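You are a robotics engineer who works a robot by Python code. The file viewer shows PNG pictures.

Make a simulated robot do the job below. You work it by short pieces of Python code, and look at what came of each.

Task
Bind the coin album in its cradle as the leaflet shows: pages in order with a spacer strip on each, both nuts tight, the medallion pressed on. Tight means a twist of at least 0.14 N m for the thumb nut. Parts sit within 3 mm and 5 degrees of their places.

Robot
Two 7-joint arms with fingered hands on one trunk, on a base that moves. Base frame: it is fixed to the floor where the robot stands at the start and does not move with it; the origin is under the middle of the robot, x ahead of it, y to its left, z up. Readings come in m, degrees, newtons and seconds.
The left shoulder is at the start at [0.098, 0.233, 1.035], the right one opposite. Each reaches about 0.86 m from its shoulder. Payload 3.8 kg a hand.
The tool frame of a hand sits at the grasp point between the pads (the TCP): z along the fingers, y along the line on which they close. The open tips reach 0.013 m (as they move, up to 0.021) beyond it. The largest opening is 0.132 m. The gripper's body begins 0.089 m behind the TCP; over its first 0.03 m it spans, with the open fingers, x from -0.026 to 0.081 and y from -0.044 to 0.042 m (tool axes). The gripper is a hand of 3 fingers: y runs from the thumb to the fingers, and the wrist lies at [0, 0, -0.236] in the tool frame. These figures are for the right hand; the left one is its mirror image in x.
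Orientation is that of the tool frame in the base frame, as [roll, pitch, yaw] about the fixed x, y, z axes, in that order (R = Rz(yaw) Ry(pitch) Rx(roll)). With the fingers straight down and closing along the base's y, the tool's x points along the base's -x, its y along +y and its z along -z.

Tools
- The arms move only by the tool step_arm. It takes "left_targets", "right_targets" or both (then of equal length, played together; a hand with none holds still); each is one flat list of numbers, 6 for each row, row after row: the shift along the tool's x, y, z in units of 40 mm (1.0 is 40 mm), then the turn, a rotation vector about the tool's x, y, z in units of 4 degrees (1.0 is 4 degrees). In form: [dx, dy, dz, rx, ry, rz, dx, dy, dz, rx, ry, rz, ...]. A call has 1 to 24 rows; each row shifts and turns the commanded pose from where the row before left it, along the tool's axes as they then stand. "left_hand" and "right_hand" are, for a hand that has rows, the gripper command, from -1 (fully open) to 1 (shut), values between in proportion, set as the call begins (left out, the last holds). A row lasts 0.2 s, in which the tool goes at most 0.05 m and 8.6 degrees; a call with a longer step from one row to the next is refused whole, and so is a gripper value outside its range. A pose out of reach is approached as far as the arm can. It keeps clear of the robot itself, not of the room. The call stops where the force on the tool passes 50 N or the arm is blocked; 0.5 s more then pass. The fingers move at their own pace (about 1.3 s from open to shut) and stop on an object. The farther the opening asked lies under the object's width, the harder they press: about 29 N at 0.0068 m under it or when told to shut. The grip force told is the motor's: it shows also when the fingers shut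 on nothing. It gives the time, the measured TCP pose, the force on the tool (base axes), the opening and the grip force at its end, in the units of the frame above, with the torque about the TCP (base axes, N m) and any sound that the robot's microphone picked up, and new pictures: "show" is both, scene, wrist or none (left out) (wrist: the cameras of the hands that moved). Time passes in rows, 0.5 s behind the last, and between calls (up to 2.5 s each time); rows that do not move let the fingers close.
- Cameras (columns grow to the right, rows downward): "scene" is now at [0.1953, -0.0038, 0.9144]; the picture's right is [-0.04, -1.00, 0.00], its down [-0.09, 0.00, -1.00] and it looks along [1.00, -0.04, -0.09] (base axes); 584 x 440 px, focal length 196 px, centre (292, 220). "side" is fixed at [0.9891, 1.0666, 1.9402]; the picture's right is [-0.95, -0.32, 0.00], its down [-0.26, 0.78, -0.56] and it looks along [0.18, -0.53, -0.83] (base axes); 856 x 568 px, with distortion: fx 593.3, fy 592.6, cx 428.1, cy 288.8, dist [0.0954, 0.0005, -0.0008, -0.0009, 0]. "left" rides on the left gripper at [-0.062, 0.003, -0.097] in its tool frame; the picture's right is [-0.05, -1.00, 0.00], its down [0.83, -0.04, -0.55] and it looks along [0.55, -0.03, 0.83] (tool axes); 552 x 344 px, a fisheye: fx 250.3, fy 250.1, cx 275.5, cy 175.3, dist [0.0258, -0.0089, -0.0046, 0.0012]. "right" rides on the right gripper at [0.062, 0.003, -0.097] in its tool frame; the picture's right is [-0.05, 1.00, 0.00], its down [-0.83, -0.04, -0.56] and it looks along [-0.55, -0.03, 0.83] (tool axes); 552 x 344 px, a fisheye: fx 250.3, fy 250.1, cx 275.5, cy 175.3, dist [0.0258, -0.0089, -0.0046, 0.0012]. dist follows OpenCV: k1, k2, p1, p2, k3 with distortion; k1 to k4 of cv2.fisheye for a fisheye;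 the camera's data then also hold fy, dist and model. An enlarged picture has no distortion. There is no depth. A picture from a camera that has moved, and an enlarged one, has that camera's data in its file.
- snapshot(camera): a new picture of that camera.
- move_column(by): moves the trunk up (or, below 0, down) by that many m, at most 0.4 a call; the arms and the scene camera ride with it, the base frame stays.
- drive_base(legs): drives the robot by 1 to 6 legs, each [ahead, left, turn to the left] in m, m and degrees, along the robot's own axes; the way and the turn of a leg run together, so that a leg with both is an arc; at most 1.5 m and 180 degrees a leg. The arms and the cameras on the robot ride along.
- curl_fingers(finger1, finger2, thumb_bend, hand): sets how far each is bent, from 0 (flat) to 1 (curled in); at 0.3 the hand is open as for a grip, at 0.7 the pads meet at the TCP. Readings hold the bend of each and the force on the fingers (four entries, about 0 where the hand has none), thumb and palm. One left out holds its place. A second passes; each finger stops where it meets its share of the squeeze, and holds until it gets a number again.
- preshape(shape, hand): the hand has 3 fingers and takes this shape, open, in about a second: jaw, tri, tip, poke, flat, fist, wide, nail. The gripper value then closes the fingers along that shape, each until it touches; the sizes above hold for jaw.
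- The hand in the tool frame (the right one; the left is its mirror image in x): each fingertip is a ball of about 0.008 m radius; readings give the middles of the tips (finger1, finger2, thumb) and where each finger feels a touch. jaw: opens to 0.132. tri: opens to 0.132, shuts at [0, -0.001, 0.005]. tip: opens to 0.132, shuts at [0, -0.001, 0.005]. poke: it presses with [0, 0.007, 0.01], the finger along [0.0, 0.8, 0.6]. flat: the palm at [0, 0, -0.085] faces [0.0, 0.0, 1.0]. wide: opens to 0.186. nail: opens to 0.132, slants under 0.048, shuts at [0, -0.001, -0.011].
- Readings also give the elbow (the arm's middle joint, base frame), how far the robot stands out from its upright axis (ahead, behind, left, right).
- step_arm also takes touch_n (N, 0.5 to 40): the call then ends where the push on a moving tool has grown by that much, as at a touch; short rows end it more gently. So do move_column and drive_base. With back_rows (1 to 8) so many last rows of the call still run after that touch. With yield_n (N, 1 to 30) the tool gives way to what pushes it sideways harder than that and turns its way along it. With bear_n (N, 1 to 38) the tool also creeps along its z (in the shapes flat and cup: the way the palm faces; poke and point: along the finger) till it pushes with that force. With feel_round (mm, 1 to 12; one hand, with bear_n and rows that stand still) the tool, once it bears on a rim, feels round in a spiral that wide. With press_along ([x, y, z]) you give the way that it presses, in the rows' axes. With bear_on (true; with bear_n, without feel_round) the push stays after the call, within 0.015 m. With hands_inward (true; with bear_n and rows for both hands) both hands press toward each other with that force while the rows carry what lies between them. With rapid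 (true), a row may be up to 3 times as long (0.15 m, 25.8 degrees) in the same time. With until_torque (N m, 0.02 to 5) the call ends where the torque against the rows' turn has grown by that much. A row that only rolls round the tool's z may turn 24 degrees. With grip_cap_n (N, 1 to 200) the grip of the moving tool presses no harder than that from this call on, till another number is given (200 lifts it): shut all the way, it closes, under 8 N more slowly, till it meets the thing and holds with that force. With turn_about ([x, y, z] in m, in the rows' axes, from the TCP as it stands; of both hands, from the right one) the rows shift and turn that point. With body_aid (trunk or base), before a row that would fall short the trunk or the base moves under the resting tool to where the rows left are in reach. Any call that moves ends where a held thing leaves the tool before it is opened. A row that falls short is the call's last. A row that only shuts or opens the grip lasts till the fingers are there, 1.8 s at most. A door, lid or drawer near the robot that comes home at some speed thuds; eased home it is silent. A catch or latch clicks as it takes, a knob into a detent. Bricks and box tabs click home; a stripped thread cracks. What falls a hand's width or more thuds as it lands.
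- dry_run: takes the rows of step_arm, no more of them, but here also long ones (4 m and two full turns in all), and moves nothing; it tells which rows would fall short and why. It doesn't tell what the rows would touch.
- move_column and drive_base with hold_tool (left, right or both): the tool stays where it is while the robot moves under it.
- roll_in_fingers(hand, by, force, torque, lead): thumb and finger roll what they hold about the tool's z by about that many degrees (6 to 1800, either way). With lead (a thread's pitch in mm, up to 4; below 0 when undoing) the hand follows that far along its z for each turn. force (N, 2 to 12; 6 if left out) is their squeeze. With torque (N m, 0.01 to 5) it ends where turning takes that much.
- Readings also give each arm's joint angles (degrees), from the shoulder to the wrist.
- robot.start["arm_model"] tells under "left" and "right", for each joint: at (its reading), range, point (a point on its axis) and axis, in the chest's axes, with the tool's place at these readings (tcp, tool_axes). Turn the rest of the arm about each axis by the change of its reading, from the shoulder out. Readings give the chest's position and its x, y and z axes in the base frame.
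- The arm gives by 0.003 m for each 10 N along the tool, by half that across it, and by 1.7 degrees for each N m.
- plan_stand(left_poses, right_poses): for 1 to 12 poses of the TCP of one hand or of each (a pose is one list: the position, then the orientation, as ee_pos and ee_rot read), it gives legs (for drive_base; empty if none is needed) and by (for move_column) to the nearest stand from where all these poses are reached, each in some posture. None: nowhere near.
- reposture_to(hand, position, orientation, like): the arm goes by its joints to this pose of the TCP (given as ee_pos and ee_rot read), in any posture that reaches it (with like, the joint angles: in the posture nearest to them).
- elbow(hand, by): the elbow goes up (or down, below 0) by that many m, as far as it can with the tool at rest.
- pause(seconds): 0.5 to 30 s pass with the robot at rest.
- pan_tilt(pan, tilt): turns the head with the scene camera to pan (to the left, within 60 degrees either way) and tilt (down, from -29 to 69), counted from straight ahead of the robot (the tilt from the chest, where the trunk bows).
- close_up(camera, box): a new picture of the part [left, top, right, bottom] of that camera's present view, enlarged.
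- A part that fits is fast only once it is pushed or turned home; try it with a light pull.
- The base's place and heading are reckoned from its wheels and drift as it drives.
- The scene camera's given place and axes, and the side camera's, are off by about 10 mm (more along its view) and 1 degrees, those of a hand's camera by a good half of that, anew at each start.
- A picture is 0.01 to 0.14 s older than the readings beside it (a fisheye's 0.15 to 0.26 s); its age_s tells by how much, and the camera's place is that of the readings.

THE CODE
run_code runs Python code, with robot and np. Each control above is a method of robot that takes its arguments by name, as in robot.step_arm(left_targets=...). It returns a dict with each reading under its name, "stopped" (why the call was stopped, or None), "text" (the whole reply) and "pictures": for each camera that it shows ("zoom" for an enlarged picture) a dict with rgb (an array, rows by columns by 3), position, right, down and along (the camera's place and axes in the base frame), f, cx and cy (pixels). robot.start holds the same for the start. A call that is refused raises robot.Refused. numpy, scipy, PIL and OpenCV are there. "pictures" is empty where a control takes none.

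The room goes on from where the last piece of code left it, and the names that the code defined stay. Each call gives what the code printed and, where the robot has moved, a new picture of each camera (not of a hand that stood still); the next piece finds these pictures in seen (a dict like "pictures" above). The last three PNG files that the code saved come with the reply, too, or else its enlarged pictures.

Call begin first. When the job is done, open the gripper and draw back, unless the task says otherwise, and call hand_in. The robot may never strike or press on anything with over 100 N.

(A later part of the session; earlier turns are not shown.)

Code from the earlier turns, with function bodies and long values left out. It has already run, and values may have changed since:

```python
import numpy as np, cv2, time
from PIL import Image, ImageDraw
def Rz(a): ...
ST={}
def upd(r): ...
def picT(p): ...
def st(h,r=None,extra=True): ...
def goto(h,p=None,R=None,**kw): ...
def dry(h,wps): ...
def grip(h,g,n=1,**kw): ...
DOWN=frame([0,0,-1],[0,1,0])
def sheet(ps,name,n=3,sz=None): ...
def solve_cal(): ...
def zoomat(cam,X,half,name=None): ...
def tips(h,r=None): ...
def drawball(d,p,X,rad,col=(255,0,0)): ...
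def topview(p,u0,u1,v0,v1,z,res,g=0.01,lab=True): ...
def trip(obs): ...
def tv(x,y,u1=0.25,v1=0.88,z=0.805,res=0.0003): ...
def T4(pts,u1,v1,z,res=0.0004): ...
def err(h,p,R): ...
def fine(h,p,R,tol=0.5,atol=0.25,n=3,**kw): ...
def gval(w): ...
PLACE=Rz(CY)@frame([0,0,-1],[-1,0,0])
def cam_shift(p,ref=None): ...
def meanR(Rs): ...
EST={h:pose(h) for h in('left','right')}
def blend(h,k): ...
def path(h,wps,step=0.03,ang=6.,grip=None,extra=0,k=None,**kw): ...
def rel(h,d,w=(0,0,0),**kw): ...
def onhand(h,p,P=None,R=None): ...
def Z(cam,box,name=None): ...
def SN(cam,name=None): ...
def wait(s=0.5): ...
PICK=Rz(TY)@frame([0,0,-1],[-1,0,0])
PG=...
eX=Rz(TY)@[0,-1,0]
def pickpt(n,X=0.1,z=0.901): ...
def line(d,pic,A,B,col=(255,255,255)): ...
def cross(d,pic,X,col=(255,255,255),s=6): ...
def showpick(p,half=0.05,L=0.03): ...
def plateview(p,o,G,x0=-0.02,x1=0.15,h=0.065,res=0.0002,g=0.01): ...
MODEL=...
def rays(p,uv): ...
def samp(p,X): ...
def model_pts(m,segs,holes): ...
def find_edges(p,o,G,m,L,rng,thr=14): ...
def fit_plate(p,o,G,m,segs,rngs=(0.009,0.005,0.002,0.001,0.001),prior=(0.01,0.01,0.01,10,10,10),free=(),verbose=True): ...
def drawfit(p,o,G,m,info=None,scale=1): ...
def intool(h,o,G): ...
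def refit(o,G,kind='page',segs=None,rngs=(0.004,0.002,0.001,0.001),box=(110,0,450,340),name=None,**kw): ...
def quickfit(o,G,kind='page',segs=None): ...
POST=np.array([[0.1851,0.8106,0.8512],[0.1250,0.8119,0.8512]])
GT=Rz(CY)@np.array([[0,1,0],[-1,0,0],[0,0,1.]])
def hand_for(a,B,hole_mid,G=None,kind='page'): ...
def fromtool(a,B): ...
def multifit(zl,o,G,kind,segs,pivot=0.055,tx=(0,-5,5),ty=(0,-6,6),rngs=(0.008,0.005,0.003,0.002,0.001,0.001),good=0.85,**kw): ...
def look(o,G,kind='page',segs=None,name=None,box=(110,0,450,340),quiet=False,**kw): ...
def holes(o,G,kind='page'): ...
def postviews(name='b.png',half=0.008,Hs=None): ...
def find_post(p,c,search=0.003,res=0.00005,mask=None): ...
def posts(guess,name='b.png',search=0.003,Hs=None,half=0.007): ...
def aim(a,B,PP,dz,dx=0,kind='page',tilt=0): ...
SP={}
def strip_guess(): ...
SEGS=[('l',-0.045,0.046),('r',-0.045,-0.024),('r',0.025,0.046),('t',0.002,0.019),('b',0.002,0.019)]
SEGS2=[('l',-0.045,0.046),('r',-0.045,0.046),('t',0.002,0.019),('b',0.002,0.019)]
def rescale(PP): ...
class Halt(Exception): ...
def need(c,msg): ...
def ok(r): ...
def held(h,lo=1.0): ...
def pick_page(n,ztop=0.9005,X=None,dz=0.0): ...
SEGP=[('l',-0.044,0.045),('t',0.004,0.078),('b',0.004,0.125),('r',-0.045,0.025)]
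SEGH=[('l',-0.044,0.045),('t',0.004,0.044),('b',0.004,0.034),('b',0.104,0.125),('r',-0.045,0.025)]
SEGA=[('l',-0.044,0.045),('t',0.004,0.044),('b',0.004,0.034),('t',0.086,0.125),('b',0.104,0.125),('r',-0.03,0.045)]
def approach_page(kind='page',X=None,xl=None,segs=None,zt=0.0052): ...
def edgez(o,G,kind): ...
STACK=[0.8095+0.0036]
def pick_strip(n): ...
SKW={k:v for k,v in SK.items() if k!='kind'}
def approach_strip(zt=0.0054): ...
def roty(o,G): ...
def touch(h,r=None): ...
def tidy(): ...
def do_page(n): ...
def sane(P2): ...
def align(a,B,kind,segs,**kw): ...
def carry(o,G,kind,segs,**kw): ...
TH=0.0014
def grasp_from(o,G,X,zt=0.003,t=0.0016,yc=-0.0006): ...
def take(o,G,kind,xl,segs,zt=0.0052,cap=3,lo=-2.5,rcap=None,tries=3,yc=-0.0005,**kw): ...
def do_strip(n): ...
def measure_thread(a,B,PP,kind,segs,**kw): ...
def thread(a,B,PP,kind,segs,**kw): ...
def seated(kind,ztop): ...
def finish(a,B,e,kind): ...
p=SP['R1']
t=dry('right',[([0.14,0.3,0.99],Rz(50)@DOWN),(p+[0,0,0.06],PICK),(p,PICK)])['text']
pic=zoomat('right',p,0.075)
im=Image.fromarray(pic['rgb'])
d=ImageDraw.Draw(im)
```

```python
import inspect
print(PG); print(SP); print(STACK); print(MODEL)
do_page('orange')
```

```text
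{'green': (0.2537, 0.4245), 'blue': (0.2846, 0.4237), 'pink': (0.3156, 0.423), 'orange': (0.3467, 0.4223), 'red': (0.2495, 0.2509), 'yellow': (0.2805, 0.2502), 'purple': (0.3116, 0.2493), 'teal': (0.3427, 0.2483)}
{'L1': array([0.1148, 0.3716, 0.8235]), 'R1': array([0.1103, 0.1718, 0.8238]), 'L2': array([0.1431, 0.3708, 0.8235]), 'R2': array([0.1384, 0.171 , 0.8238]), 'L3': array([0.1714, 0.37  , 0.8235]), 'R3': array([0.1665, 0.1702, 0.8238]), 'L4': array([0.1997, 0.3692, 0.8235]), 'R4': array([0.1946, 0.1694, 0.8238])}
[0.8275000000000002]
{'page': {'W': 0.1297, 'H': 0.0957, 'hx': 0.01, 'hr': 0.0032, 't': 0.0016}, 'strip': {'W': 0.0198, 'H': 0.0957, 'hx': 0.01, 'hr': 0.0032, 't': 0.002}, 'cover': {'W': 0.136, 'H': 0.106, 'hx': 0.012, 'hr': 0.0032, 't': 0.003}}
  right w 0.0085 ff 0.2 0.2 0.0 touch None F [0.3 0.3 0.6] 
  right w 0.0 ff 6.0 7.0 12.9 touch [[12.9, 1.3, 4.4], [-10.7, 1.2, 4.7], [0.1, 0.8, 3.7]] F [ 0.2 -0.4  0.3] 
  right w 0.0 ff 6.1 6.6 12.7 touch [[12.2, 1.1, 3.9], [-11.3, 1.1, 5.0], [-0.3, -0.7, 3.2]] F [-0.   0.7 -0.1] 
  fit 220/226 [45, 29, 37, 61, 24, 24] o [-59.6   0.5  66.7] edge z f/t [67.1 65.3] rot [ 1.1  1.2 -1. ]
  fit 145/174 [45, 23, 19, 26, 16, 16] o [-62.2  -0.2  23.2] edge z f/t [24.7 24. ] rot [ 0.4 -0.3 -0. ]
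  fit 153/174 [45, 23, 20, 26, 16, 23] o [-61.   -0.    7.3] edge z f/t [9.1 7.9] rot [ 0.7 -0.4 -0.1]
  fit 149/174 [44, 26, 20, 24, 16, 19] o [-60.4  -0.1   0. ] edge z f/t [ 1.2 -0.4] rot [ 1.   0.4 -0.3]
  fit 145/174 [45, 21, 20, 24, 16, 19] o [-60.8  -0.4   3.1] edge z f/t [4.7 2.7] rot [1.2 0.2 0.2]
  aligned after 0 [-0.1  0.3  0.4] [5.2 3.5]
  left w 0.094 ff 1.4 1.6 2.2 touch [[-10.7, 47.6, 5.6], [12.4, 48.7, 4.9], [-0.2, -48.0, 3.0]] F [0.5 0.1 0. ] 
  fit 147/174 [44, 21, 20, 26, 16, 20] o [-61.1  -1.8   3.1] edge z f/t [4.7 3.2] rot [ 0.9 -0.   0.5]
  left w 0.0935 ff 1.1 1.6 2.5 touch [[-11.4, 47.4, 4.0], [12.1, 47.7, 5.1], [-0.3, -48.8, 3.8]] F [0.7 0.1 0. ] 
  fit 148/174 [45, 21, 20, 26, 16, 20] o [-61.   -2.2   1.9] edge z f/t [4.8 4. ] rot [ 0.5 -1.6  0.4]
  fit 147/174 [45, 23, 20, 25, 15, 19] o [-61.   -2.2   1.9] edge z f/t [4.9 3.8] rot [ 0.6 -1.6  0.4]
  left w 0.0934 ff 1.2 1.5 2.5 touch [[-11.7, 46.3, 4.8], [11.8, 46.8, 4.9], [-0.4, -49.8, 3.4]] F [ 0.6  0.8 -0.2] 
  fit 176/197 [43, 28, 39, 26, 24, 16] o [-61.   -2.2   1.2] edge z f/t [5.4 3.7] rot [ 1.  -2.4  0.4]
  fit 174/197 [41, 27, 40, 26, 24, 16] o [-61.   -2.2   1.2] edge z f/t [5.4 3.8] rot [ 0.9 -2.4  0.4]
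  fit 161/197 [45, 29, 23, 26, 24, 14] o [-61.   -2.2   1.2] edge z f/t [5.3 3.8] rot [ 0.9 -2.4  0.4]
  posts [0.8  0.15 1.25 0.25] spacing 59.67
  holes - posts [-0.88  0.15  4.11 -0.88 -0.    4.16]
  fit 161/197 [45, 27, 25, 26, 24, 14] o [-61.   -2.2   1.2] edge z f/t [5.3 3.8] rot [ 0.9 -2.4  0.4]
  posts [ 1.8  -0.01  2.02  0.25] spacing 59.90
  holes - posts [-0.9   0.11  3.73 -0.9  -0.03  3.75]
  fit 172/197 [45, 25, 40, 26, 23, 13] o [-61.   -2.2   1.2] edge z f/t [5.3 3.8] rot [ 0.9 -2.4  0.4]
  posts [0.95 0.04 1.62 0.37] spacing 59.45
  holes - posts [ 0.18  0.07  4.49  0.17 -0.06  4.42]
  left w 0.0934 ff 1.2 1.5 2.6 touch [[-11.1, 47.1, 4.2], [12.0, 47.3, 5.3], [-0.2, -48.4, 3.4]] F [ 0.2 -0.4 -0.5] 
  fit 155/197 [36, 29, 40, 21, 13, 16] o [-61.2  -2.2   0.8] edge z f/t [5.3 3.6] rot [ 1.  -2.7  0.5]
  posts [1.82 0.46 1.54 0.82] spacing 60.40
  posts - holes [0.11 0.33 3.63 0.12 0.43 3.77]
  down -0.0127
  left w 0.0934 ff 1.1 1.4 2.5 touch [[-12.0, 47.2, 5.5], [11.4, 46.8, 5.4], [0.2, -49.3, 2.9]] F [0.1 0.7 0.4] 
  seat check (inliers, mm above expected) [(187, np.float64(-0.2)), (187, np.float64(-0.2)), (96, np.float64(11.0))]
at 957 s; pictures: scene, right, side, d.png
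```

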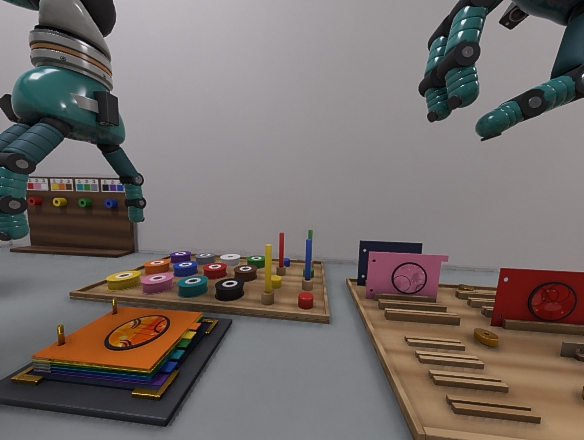

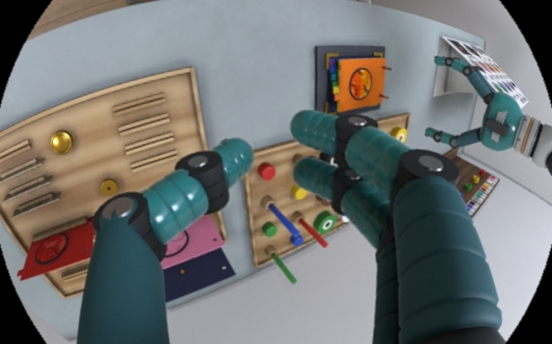

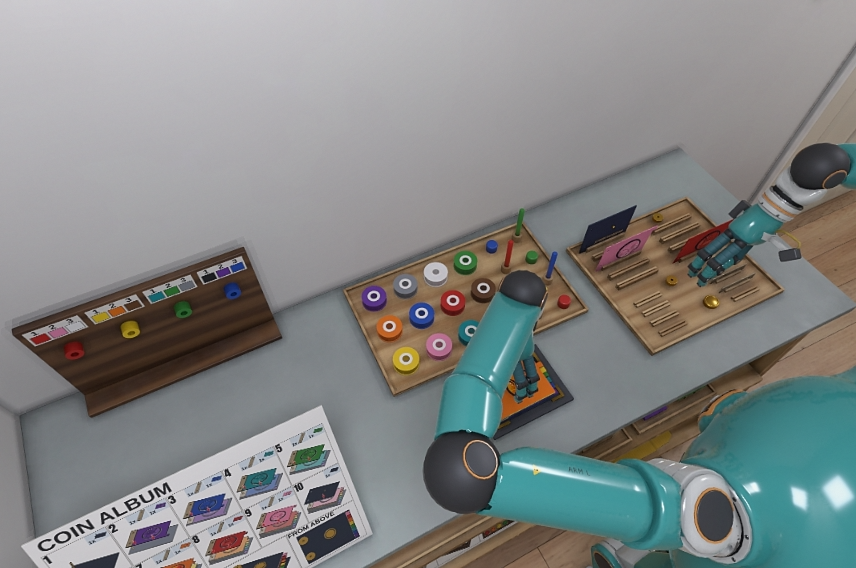

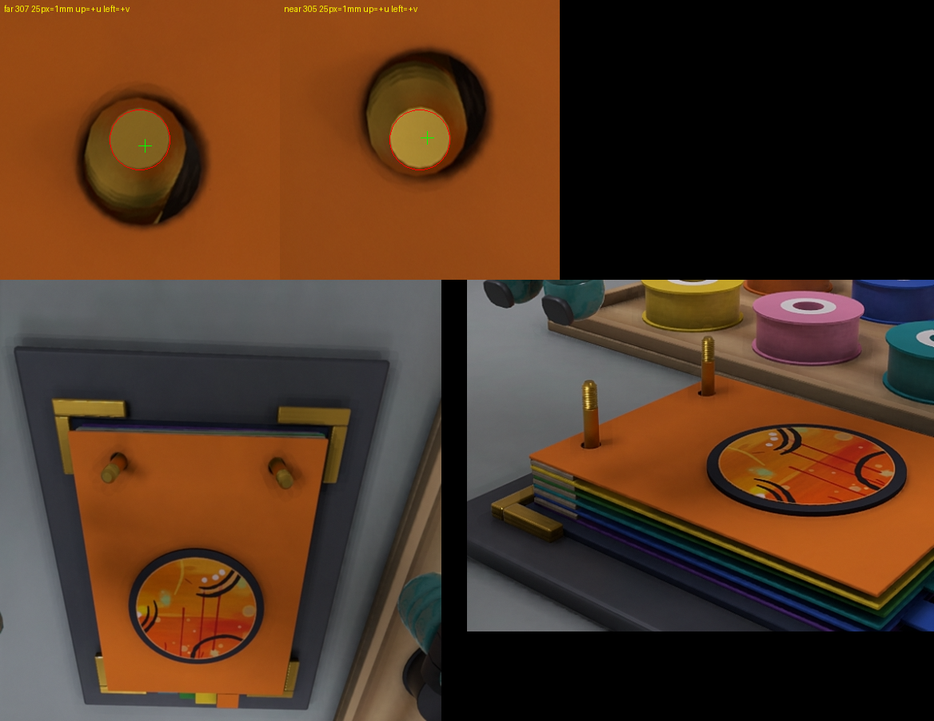

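```python
do_strip('R2')
```

```text
right w 0.0086 ff 0.0 0.0 0.0 touch None F [-0.   0.7 -0.1] 
  right w 0.0 ff 4.4 3.9 8.4 touch [[11.2, 2.2, 6.4], [-11.9, 3.2, 6.2], [-0.3, -0.3, 4.6]] F [-0.4  1.1  0.1] 
  right w 0.0005 ff 4.6 4.6 9.2 touch [[11.3, 1.0, 3.5], [-12.0, 2.0, 4.3], [-0.1, -0.6, 4.1]] F [ 0.6 -0.1 -1.1] 
  fit 103/134 [23, 21, 9, 9, 24, 17] o [-12.6   1.   41.3] edge z f/t [43.  40.6] rot [1.4 2.3 0.6]
  fit 111/134 [30, 22, 9, 9, 22, 19] o [-9.6 -0.3 20.3] edge z f/t [22.1 20.6] rot [ 0.9 -0.1  0.1]
  fit 119/134 [45, 22, 9, 9, 19, 15] o [-10.1  -1.3   3.9] edge z f/t [5.5 4.3] rot [ 0.7 -0.1 -0.4]
  aligned after 1 [0.1 0.2 0.4] [4.8 4.1]
  left w 0.0914 ff 1.7 1.9 2.5 touch [[-9.8, 47.8, 5.2], [9.7, 48.5, 5.6], [-0.2, -48.0, 3.7]] F [-1.6 -0.3 -0.6] 
  fit 112/134 [44, 22, 6, 9, 15, 16] o [-10.9  -1.4   3.3] edge z f/t [4.2 4.5] rot [-0.2 -0.6  0.2]
  left w 0.0909 ff 1.2 1.6 2.8 touch [[-9.7, 46.8, 4.6], [10.0, 47.5, 5.6], [0.1, -49.0, 4.9]] F [-0.1  0.1 -0.7] 
  fit 112/134 [44, 22, 5, 9, 17, 15] o [-10.8  -1.7   3.1] edge z f/t [4.1 4.2] rot [-0.1 -0.6 -0.1]
  fit 111/134 [42, 22, 5, 9, 17, 16] o [-10.8  -1.7   3. ] edge z f/t [4.  4.2] rot [-0.1 -0.7 -0.1]
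  left w 0.0909 ff 1.2 1.6 2.7 touch [[-9.6, 47.7, 4.6], [10.4, 47.2, 4.9], [-0.4, -49.2, 3.9]] F [0.4 0.7 0.6] 
  fit 138/158 [46, 46, 5, 9, 17, 15] o [-10.7  -1.6   3.4] edge z f/t [4.3 4.3] rot [-0.   0.3 -0.2]
  fit 141/158 [46, 45, 6, 9, 17, 18] o [-10.7  -1.7   3.3] edge z f/t [4.2 4.2] rot [-0.   0.5 -0.2]
  posts [ 0.6  -0.4   0.75 -0.5 ] spacing 59.96
  fit 138/158 [45, 46, 6, 9, 17, 15] o [-10.7  -1.7   3.3] edge z f/t [4.1 4.3] rot [-0.2  0.6 -0.1]
  posts [ 0.67  0.27  1.48 -0.03] spacing 59.30
  holes - posts [-0.33 -0.08  5.03 -0.33  0.19  5.17]
  left w 0.0909 ff 1.1 1.7 2.8 touch [[-9.8, 47.0, 4.7], [9.1, 47.4, 4.8], [-0.1, -48.4, 4.5]] F [ 0.6 -0.4  0.8] 
  fit 137/158 [45, 46, 6, 8, 17, 15] o [-10.6  -1.7   3.4] edge z f/t [4.1 4.5] rot [-0.2  0.6 -0.1]
  posts [ 1.17 -1.71  0.52 -2.01] spacing 60.75
  posts - holes [-0.06 -0.36  4.76 -0.07 -0.72  4.59]
  fit 126/158 [46, 46, 6, 8, 9, 11] o [-10.6  -1.7   3.6] edge z f/t [4.3 4.6] rot [-0.2  0.7 -0.1]
  posts [ 0.94 -0.51  0.8  -0.73] spacing 60.25
  posts - holes [-0.    0.78  6.05 -0.01  0.56  5.9 ]
  fit 125/158 [46, 46, 6, 8, 9, 10] o [-10.6  -1.7   3.5] edge z f/t [4.3 4.5] rot [-0.1  0.7 -0.1]
  posts [0.53 0.67 1.24 0.45] spacing 59.40
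  posts - holes [-0.04  0.69  5.96 -0.04  0.49  5.84]
  fit 137/158 [45, 46, 6, 8, 17, 15] o [-10.6  -1.7   3.5] edge z f/t [4.2 4.6] rot [-0.2  0.7 -0.1]
  posts [ 0.94 -0.63  0.9  -0.84] spacing 60.15
  posts - holes [ 0.04 -0.32  6.99  0.03 -0.58  6.77]
  down -0.0080
  left w 0.0909 ff 1.2 1.5 2.9 touch [[-10.0, 46.4, 4.3], [10.3, 47.5, 5.2], [-0.2, -48.3, 4.7]] F [ 0.6  0.1 -0.1] 
  seat check (inliers, mm above expected) [(130, np.float64(-0.2)), (128, np.float64(-0.3)), (111, np.float64(7.8))]
at 1015 s; pictures: scene, right, side, d.png
```

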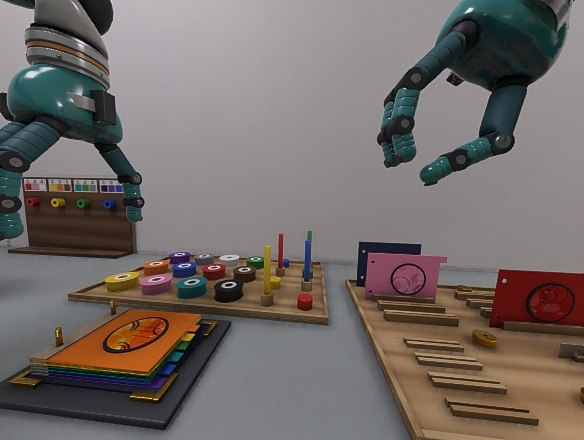

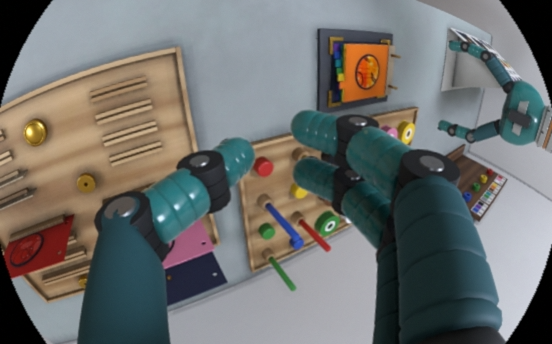

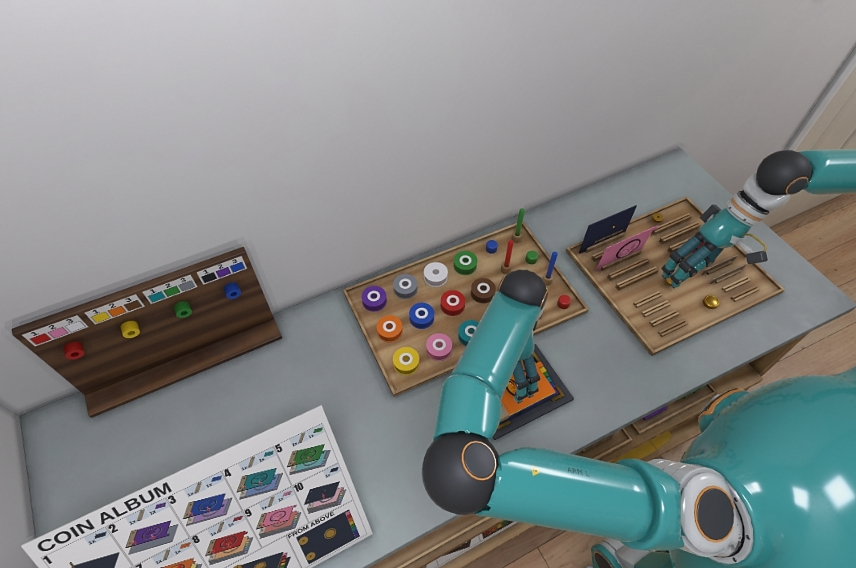

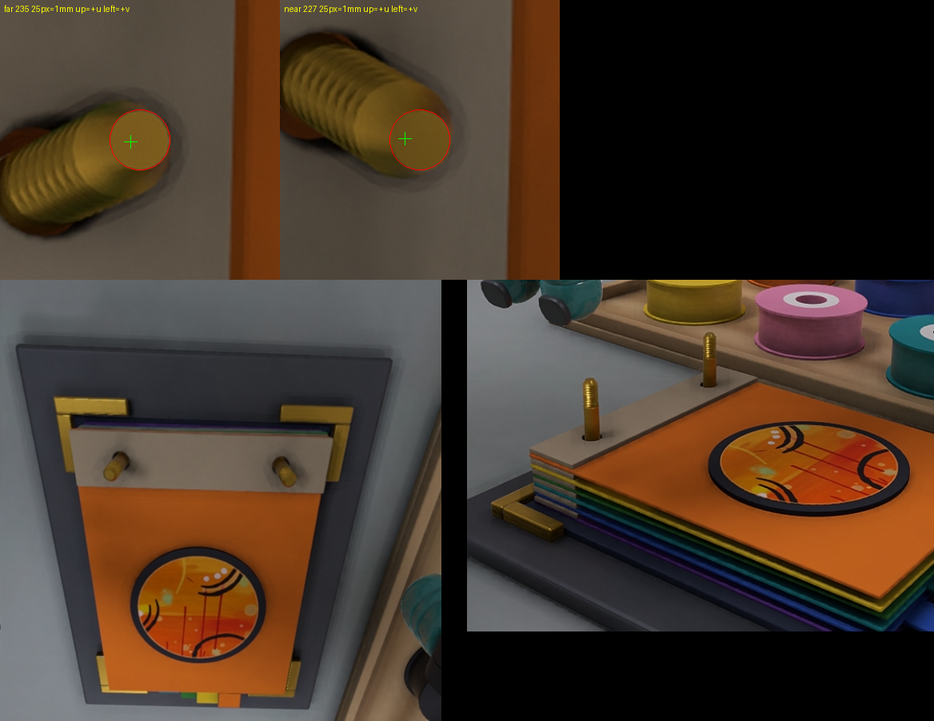

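```python
do_page('red')
```

```text
right w 0.009 ff 0.0 0.0 0.1 touch None F [ 0.1 -0.2 -0.6] 
  right w 0.0005 ff 6.3 4.9 10.9 touch [[10.7, 0.0, 4.1], [-12.2, 1.3, 3.7], [0.3, -0.9, 3.1]] F [-0.2 -0.8 -0.2] 
  right w 0.0009 ff 6.6 5.5 12.1 touch [[12.1, -0.2, 4.4], [-11.1, 1.2, 4.0], [-0.2, -0.8, 3.1]] F [ 0.2 -1.3 -1. ] 
  fit 219/226 [45, 33, 35, 61, 24, 21] o [-62.5  -2.5  61.3] edge z f/t [65.1 63.2] rot [ 1.2 -1.9 -0.7]
  fit 155/174 [43, 22, 20, 24, 24, 22] o [-62.6   0.5  23.8] edge z f/t [25.5 24.2] rot [ 0.8 -0.2  0. ]
  fit 162/174 [43, 26, 20, 26, 24, 23] o [-60.8  -0.7   8.4] edge z f/t [9.6 8.2] rot [0.9 0.3 0.2]
  fit 156/174 [44, 26, 20, 26, 20, 20] o [-60.   -1.5  -0.8] edge z f/t [ 0.4 -0.8] rot [0.7 0.2 0.3]
  fit 159/174 [43, 27, 20, 26, 24, 19] o [-61.1   0.3   2.5] edge z f/t [3.9 2.6] rot [ 0.8  0.  -0.4]
  aligned after 0 [ 0.1 -0.9  0.4] [5.  3.5]
  left w 0.0932 ff 1.7 1.4 2.0 touch [[-10.6, 48.5, 4.4], [12.0, 47.5, 4.1], [-0.3, -48.0, 2.8]] F [-0.1 -1.1 -0.5] 
  fit 156/174 [43, 23, 20, 26, 23, 21] o [-61.5  -1.4   2.8] edge z f/t [4.2 3.4] rot [ 0.5 -0.2  0.4]
  left w 0.0917 ff 1.5 1.0 2.3 touch [[-11.5, 47.1, 3.6], [12.0, 47.1, 4.5], [-0.1, -48.6, 3.2]] F [-0.7  0.3 -0.5] 
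  fit 158/174 [43, 26, 20, 26, 21, 22] o [-61.3  -2.    2.4] edge z f/t [3.5 3.2] rot [ 0.2 -0.1  0.3]
  fit 154/174 [43, 23, 20, 26, 21, 21] o [-61.3  -2.    2.4] edge z f/t [3.6 3. ] rot [ 0.3 -0.1  0.3]
  left w 0.0916 ff 1.5 1.3 2.9 touch [[-11.3, 48.3, 3.6], [12.9, 47.9, 4.7], [-0.2, -47.8, 3.6]] F [ 0.6  0.2 -0.5] 
  fit 181/197 [45, 30, 40, 26, 20, 20] o [-61.3  -1.9   1.5] edge z f/t [3.4 4. ] rot [-0.3 -1.3  0.3]
  fit 161/197 [30, 29, 40, 26, 21, 15] o [-61.4  -1.9   1.5] edge z f/t [3.4 4.1] rot [-0.4 -1.3  0.4]
  fit 174/197 [40, 28, 40, 26, 24, 16] o [-61.4  -2.    1.2] edge z f/t [3.3 3.8] rot [-0.3 -1.5  0.4]
  posts [ 1.95 -0.7   1.65 -0.3 ] spacing 60.42
  holes - posts [-1.63  0.81  3.27 -1.64  0.46  3.16]
  fit 173/197 [43, 30, 40, 26, 20, 14] o [-61.4  -1.9   1.4] edge z f/t [3.4 4. ] rot [-0.3 -1.4  0.3]
  posts [ 1.19 -0.09  1.21  0.2 ] spacing 60.10
  holes - posts [ 0.48 -0.45  3.21  0.48 -0.4   3.23]
  left w 0.0916 ff 1.5 1.2 2.7 touch [[-10.9, 47.4, 3.4], [12.2, 47.5, 3.6], [0.0, -47.3, 3.7]] F [-0.1  0.5 -1.2] 
  fit 149/197 [39, 26, 33, 22, 11, 18] o [-61.7  -2.   -0.1] edge z f/t [2.4 3.4] rot [-0.6 -2.   0.1]
  posts [0.49 0.34 1.36 0.63] spacing 59.25
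  posts - holes [-0.83  0.21  1.19 -0.83  0.42  0.88]
  fit 145/197 [33, 31, 40, 16, 14, 11] o [-61.7  -2.2   0.5] edge z f/t [2.8 4.2] rot [-0.8 -2.1  0.5]
  posts [1.38 0.5  1.35 0.81] spacing 60.15
  posts - holes [0.12 0.49 2.86 0.11 0.33 2.32]
  down -0.0106
  left w 0.0898 ff 1.1 0.6 1.3 touch [[-11.3, 47.9, 4.3], [11.6, 48.0, 3.0], [-0.5, -47.8, 3.8]] F [ 0.1  0.2 -0.1] 
  seat check (inliers, mm above expected) [(188, np.float64(2.2)), (191, np.float64(2.2)), (118, np.float64(6.9))]
at 1077 s; pictures: scene, right, side, d.png
```

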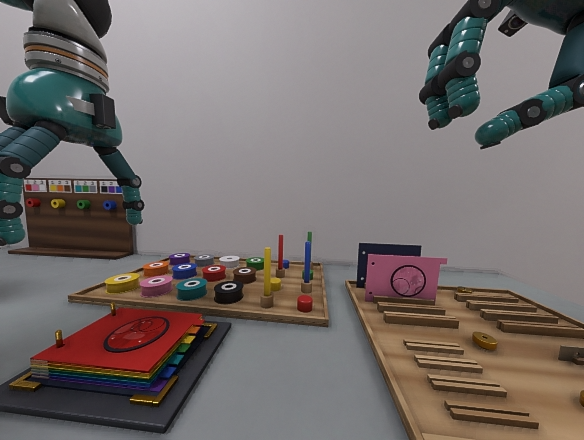

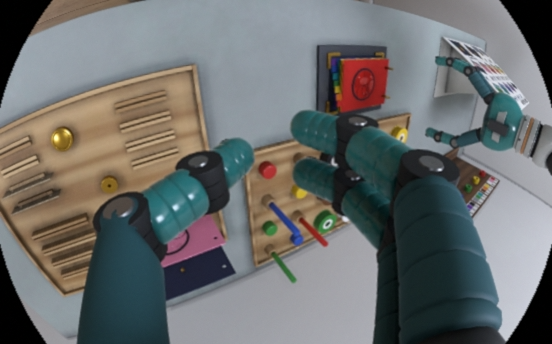

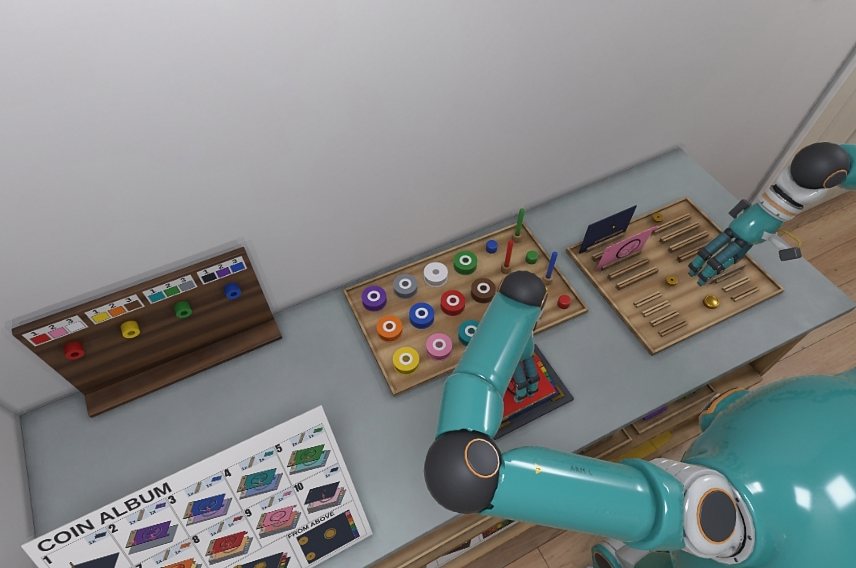

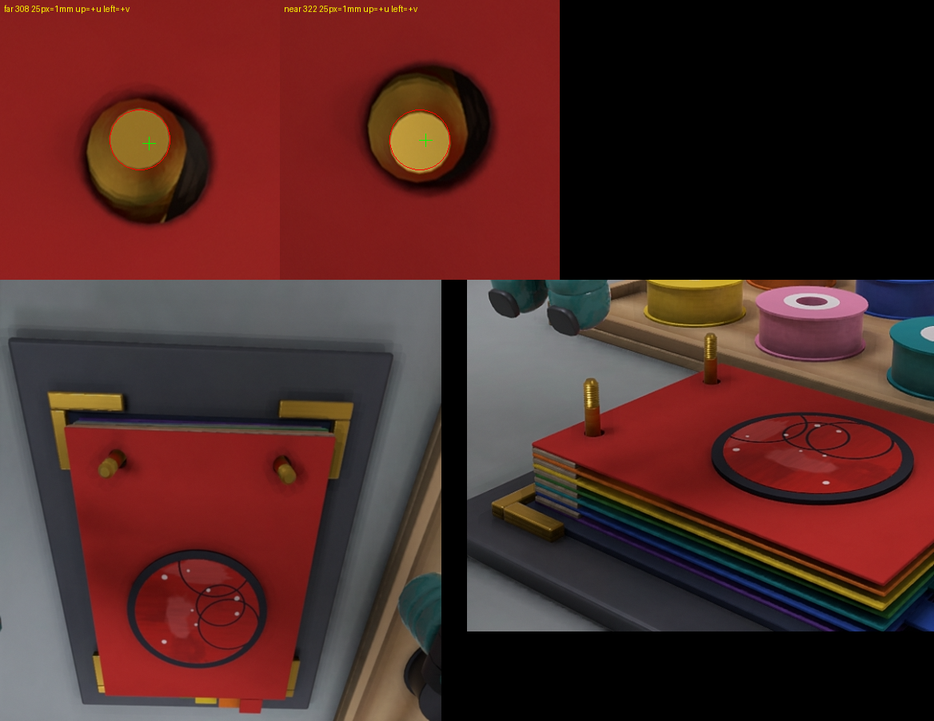

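```python
do_strip('R3')
```

```text
right w 0.0088 ff 0.0 0.1 0.1 touch None F [-0.5  0.1  0.2] 
  right w 0.0 ff 6.6 3.9 8.9 touch [[11.9, 1.7, 7.2], [-10.7, 0.7, 3.7], [0.2, -1.8, 3.5]] F [-1.   0.4  1.4] 
  right w 0.0 ff 4.5 4.3 8.8 touch [[11.4, 0.7, 4.9], [-11.9, 1.1, 3.7], [-0.2, -1.6, 4.4]] F [0.6 0.3 0.8] 
  fit 98/134 [22, 22, 4, 9, 24, 17] o [-7.6 -2.5 46.1] edge z f/t [47.3 45.8] rot [0.9 4.3 0.3]
  fit 126/134 [46, 22, 9, 9, 20, 20] o [-12.1   0.6  18.5] edge z f/t [20.2 18.7] rot [0.9 0.1 0.4]
  fit 123/134 [45, 22, 9, 9, 20, 18] o [-9.4 -0.6  3.9] edge z f/t [5.  4.5] rot [0.3 1.3 0.1]
  aligned after 2 [-0.  -0.3  0.6] [5.  3.5]
  left w 0.0936 ff 1.9 1.9 2.4 touch [[-9.0, 48.2, 5.3], [10.0, 47.7, 4.7], [-0.1, -48.1, 2.7]] F [-0.6 -0.1  0.1] 
  fit 110/134 [42, 22, 5, 8, 19, 14] o [-10.4  -1.    3.1] edge z f/t [5.2 3.2] rot [ 1.2 -0.3  0.1]
  left w 0.0932 ff 1.5 1.4 2.8 touch [[-9.9, 46.5, 5.5], [9.9, 47.2, 5.0], [0.0, -49.2, 3.0]] F [-0.   0.3  0.2] 
  fit 109/134 [44, 22, 5, 7, 17, 14] o [-10.3  -1.6   3.1] edge z f/t [5.2 3.1] rot [ 1.3 -0.   0.1]
  fit 114/134 [46, 22, 5, 8, 17, 16] o [-10.3  -1.7   2.9] edge z f/t [4.8 3.2] rot [ 1.  -0.3  0.1]
  left w 0.0926 ff 1.4 1.2 2.6 touch [[-8.5, 47.7, 4.9], [11.0, 46.8, 5.5], [0.6, -47.6, 2.9]] F [-0.2 -0.4  0.4] 
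  fit 141/158 [46, 46, 5, 9, 18, 17] o [-10.2  -1.6   3.3] edge z f/t [5.  3.2] rot [1.1 0.9 0. ]
  fit 145/158 [46, 45, 5, 9, 20, 20] o [-10.2  -1.5   3.2] edge z f/t [5. 3.] rot [ 1.2  1.  -0.1]
  posts [-0.55  0.25 -0.4   0.3 ] spacing 59.97
  fit 143/158 [45, 46, 3, 9, 20, 20] o [-10.2  -1.5   3.2] edge z f/t [5.1 2.9] rot [ 1.3  1.1 -0.1]
  posts [ 0.06 -0.23  0.48  0.17] spacing 59.71
  holes - posts [-0.74  0.77  4.55 -0.75  0.37  4.46]
  fit 142/158 [45, 46, 3, 9, 19, 20] o [-10.2  -1.5   3.2] edge z f/t [5.1 2.9] rot [ 1.3  1.1 -0.1]
  posts [ 0.52 -0.84  0.74 -0.51] spacing 59.90
  holes - posts [-0.73  0.78  4.12 -0.73  0.69  4.15]
  fit 140/158 [45, 46, 3, 9, 19, 18] o [-10.2  -1.5   3.2] edge z f/t [5.1 3. ] rot [ 1.2  1.2 -0.1]
  posts [ 0.67 -0.52  0.6  -0.15] spacing 60.20
  holes - posts [-0.2  -0.4   3.66 -0.2  -0.39  3.69]
  left w 0.0926 ff 1.5 1.2 2.6 touch [[-9.0, 48.0, 4.8], [12.0, 47.4, 5.1], [0.4, -47.8, 2.8]] F [-0.3  0.6  0.5] 
  fit 126/158 [45, 46, 6, 9, 11, 9] o [-10.2  -1.6   3.2] edge z f/t [4.9 3.1] rot [ 1.1  1.1 -0. ]
  posts [ 0.49 -0.19  0.71  0.32] spacing 59.90
  posts - holes [-0.06  0.23  3.47 -0.06  0.28  3.27]
  down -0.0078
  left w 0.0913 ff 0.3 0.4 0.8 touch [[-7.0, 48.1, 4.8], [11.3, 48.3, 5.1], [0.5, -47.9, 4.0]] F [ 0.2 -0.4 -0.2] 
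  seat check (inliers, mm above expected) [(55, np.float64(-1.6)), (121, np.float64(13.6)), (141, np.float64(8.5))]
at 1135 s; pictures: scene, right, side, d.png
```

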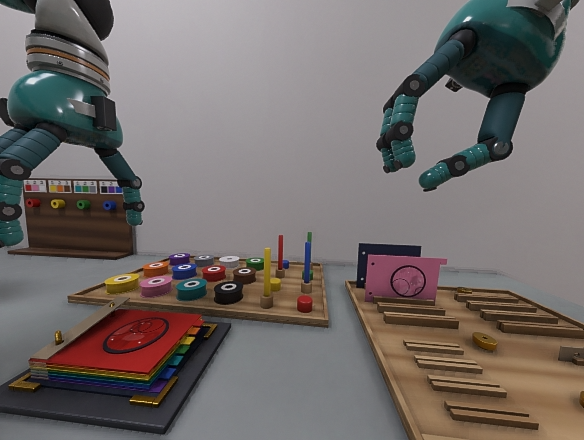

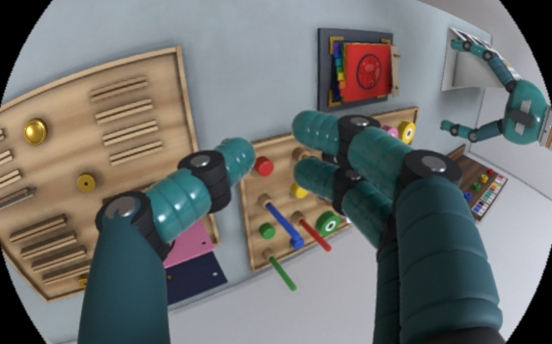

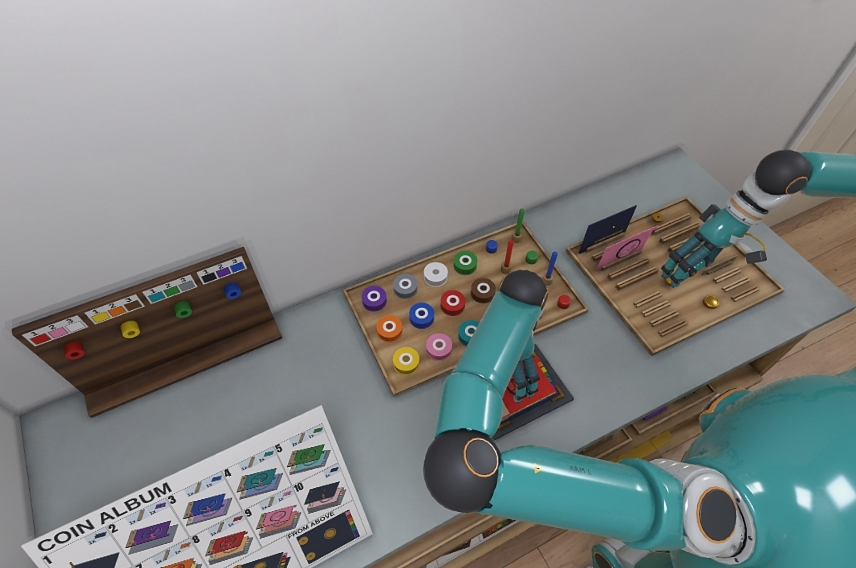

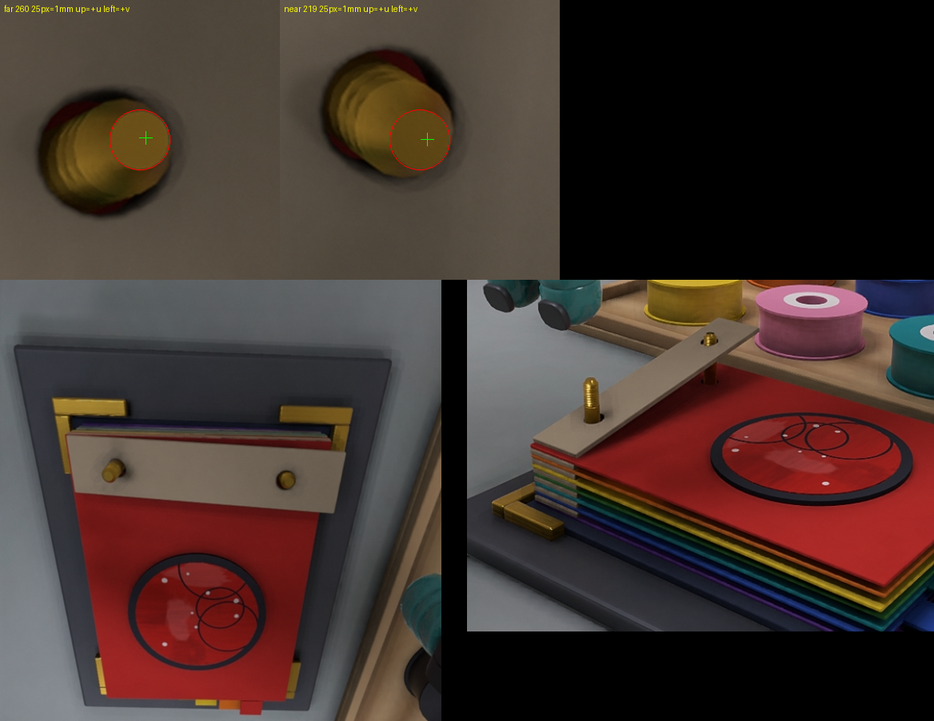

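```python
ok(goto('left',[0.165,0.79,0.90],PLACE)); wait(0.5)
z1=zoomat('left',[0.1851,0.8106,0.848],0.012); z2=zoomat('left',[0.125,0.8119,0.84],0.012)
upd(robot.pan_tilt(pan=35,tilt=20)); z3=zoomat('scene',[0.1851,0.8106,0.846],0.025); z4=zoomat('scene',[0.125,0.8119,0.84],0.025)
sheet([z1,z2,z3,z4],'c.png',2)
print(SEGS,SEGS2,SKW,SEGA,SEGH,SEGP,TH)
```

```text
[('l', -0.045, 0.046), ('r', -0.045, -0.024), ('r', 0.025, 0.046), ('t', 0.002, 0.019), ('b', 0.002, 0.019)] [('l', -0.045, 0.046), ('r', -0.045, 0.046), ('t', 0.002, 0.019), ('b', 0.002, 0.019)] {'pivot': 0.01, 'tx': (0,), 'ty': (0, -8, 8), 'rngs': (0.004, 0.003, 0.002, 0.001, 0.001), 'box': (140, 0, 410, 270), 'prior': (0.01, 0.01, 0.01, 5, 3, 5)} [('l', -0.044, 0.045), ('t', 0.004, 0.044), ('b', 0.004, 0.034), ('t', 0.086, 0.125), ('b', 0.104, 0.125), ('r', -0.03, 0.045)] [('l', -0.044, 0.045), ('t', 0.004, 0.044), ('b', 0.004, 0.034), ('b', 0.104, 0.125), ('r', -0.045, 0.025)] [('l', -0.044, 0.045), ('t', 0.004, 0.078), ('b', 0.004, 0.125), ('r', -0.045, 0.025)] 0.0014
at 1138 s; pictures: scene, left, side, c.png
```

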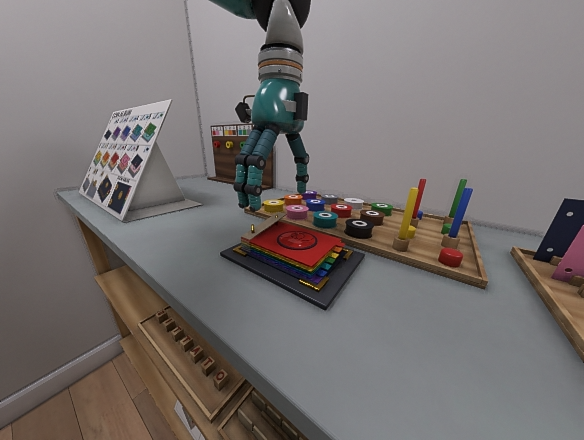

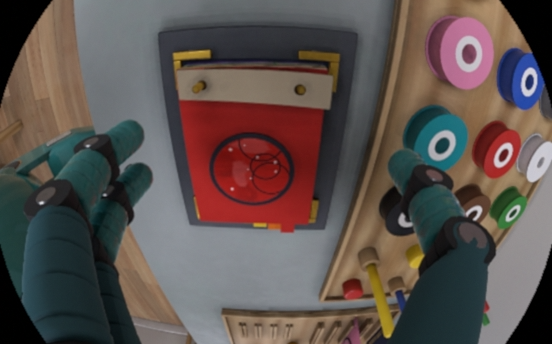

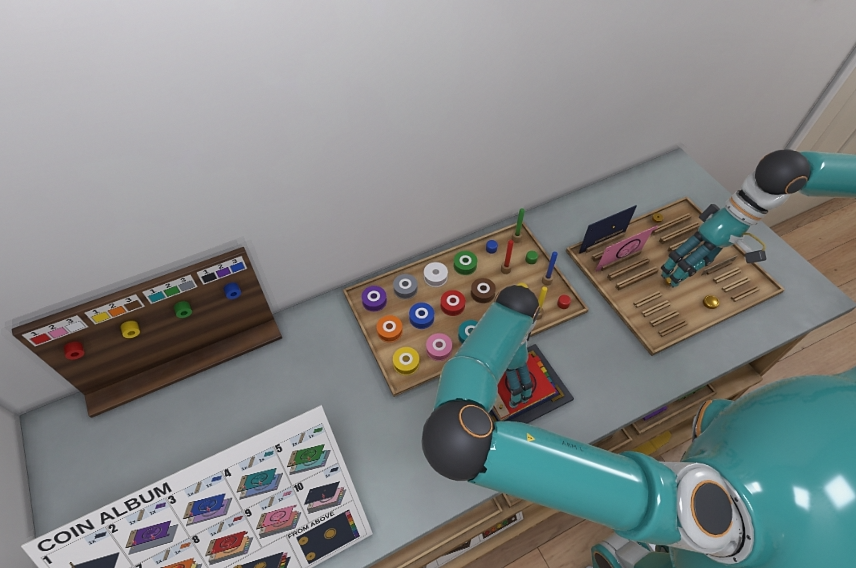

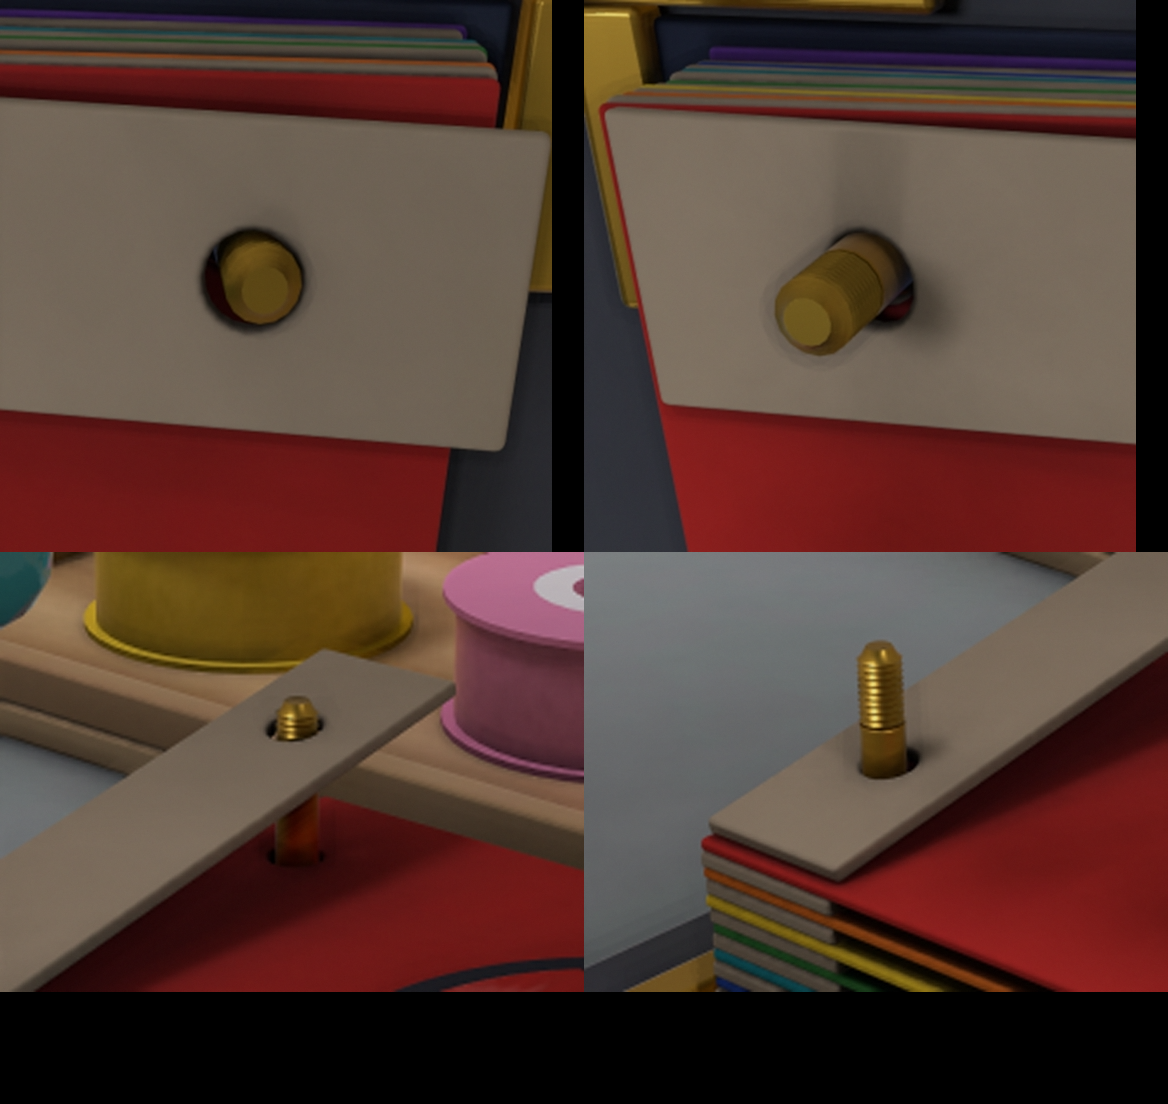

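```python
P,R=EST['left']; T=np.array(ST['r']['left_fingertips']); print(T, T@R.T+P)
tgt=np.array([0.1995,0.8103,0.862+0.004])
p=tgt-PLACE@T[2]; print(p, T@PLACE.T+p)
ok(path('left',[(p+[0,0,0.02],PLACE),(p,PLACE)],step=0.008,k=0.2)); wait(0.5)
z3=zoomat('scene',[0.1851,0.8106,0.846],0.04); z1=Z('left',[200,0,480,280])
sheet([z3,z1],'c.png',2)
```

```text
[[-0.0125  0.0642  0.0045]
 [ 0.0117  0.0655  0.0053]
 [ 0.     -0.0664  0.0042]] [[0.1013 0.8043 0.8953]
 [0.0994 0.7801 0.8945]
 [0.2316 0.7889 0.8954]]
[0.1331 0.8117 0.8702] [[0.0692 0.8256 0.8657]
 [0.0674 0.8015 0.8649]
 [0.1995 0.8103 0.866 ]]
at 1141 s; pictures: scene, left, side, c.png
```

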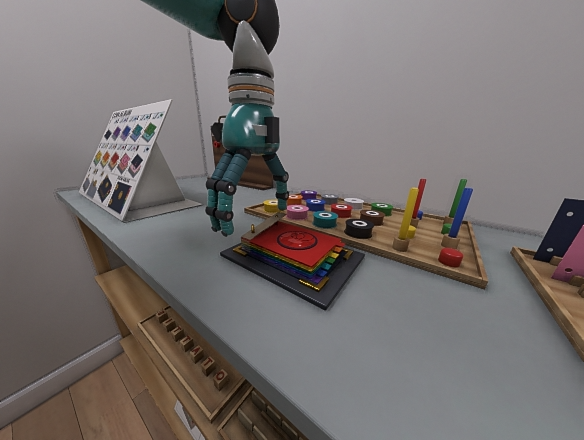

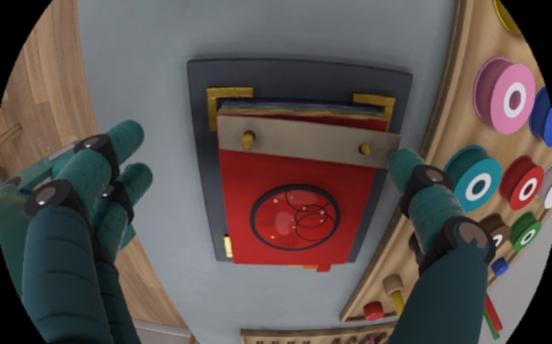

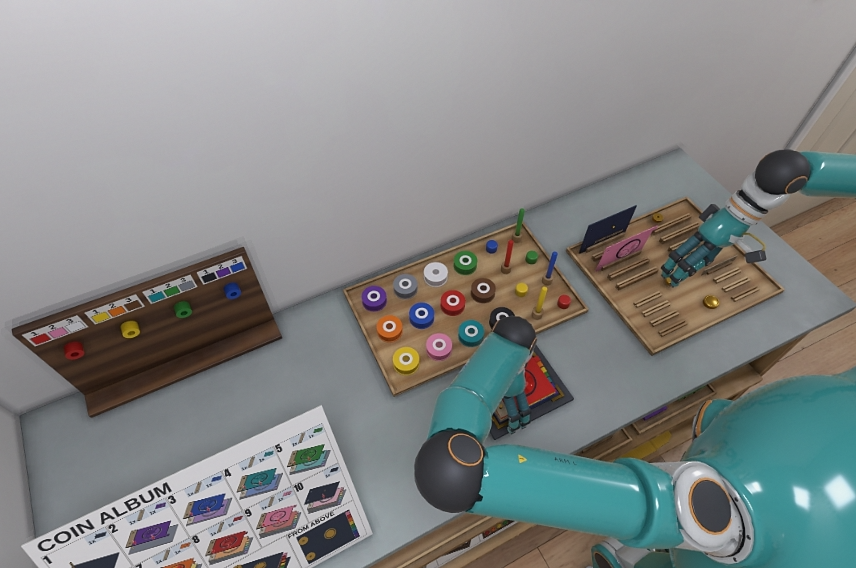

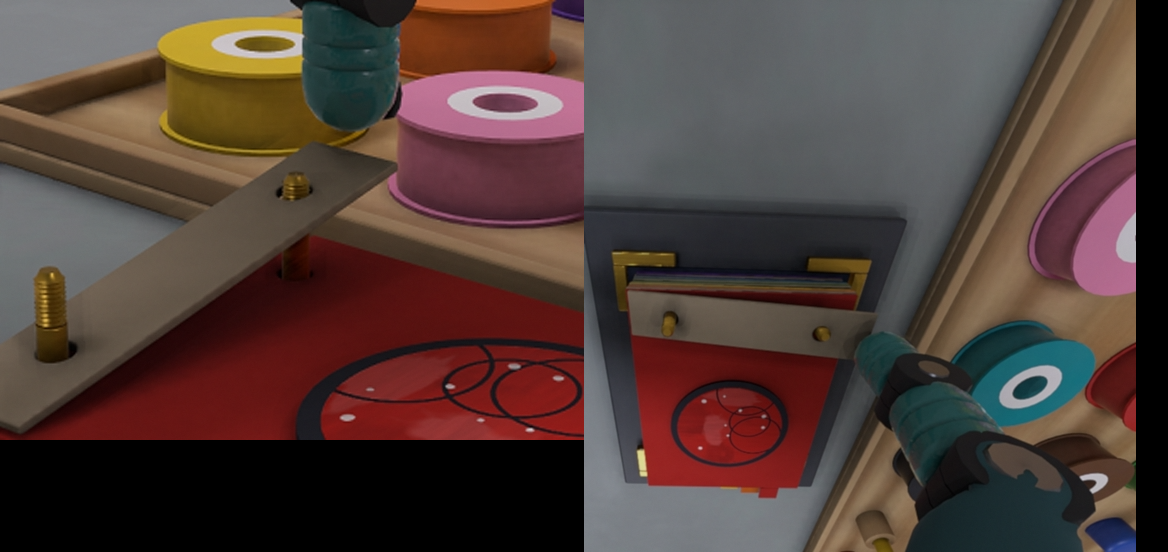

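```python
r=rel('left',[-0.0012,0,-0.013],step=0.002,touch_n=2,k=0); print(r['stopped']); touch('left'); wait(0.5)
z3=zoomat('scene',[0.165,0.8106,0.846],0.05); z1=Z('left',[200,0,480,280])
sheet([z3,z1],'c.png',2)
```

```text
None
  left w 0.1115 ff 0.1 0.1 0.1 touch None F [0.9 0.1 0.4]
at 1143 s; pictures: scene, left, side, c.png
```

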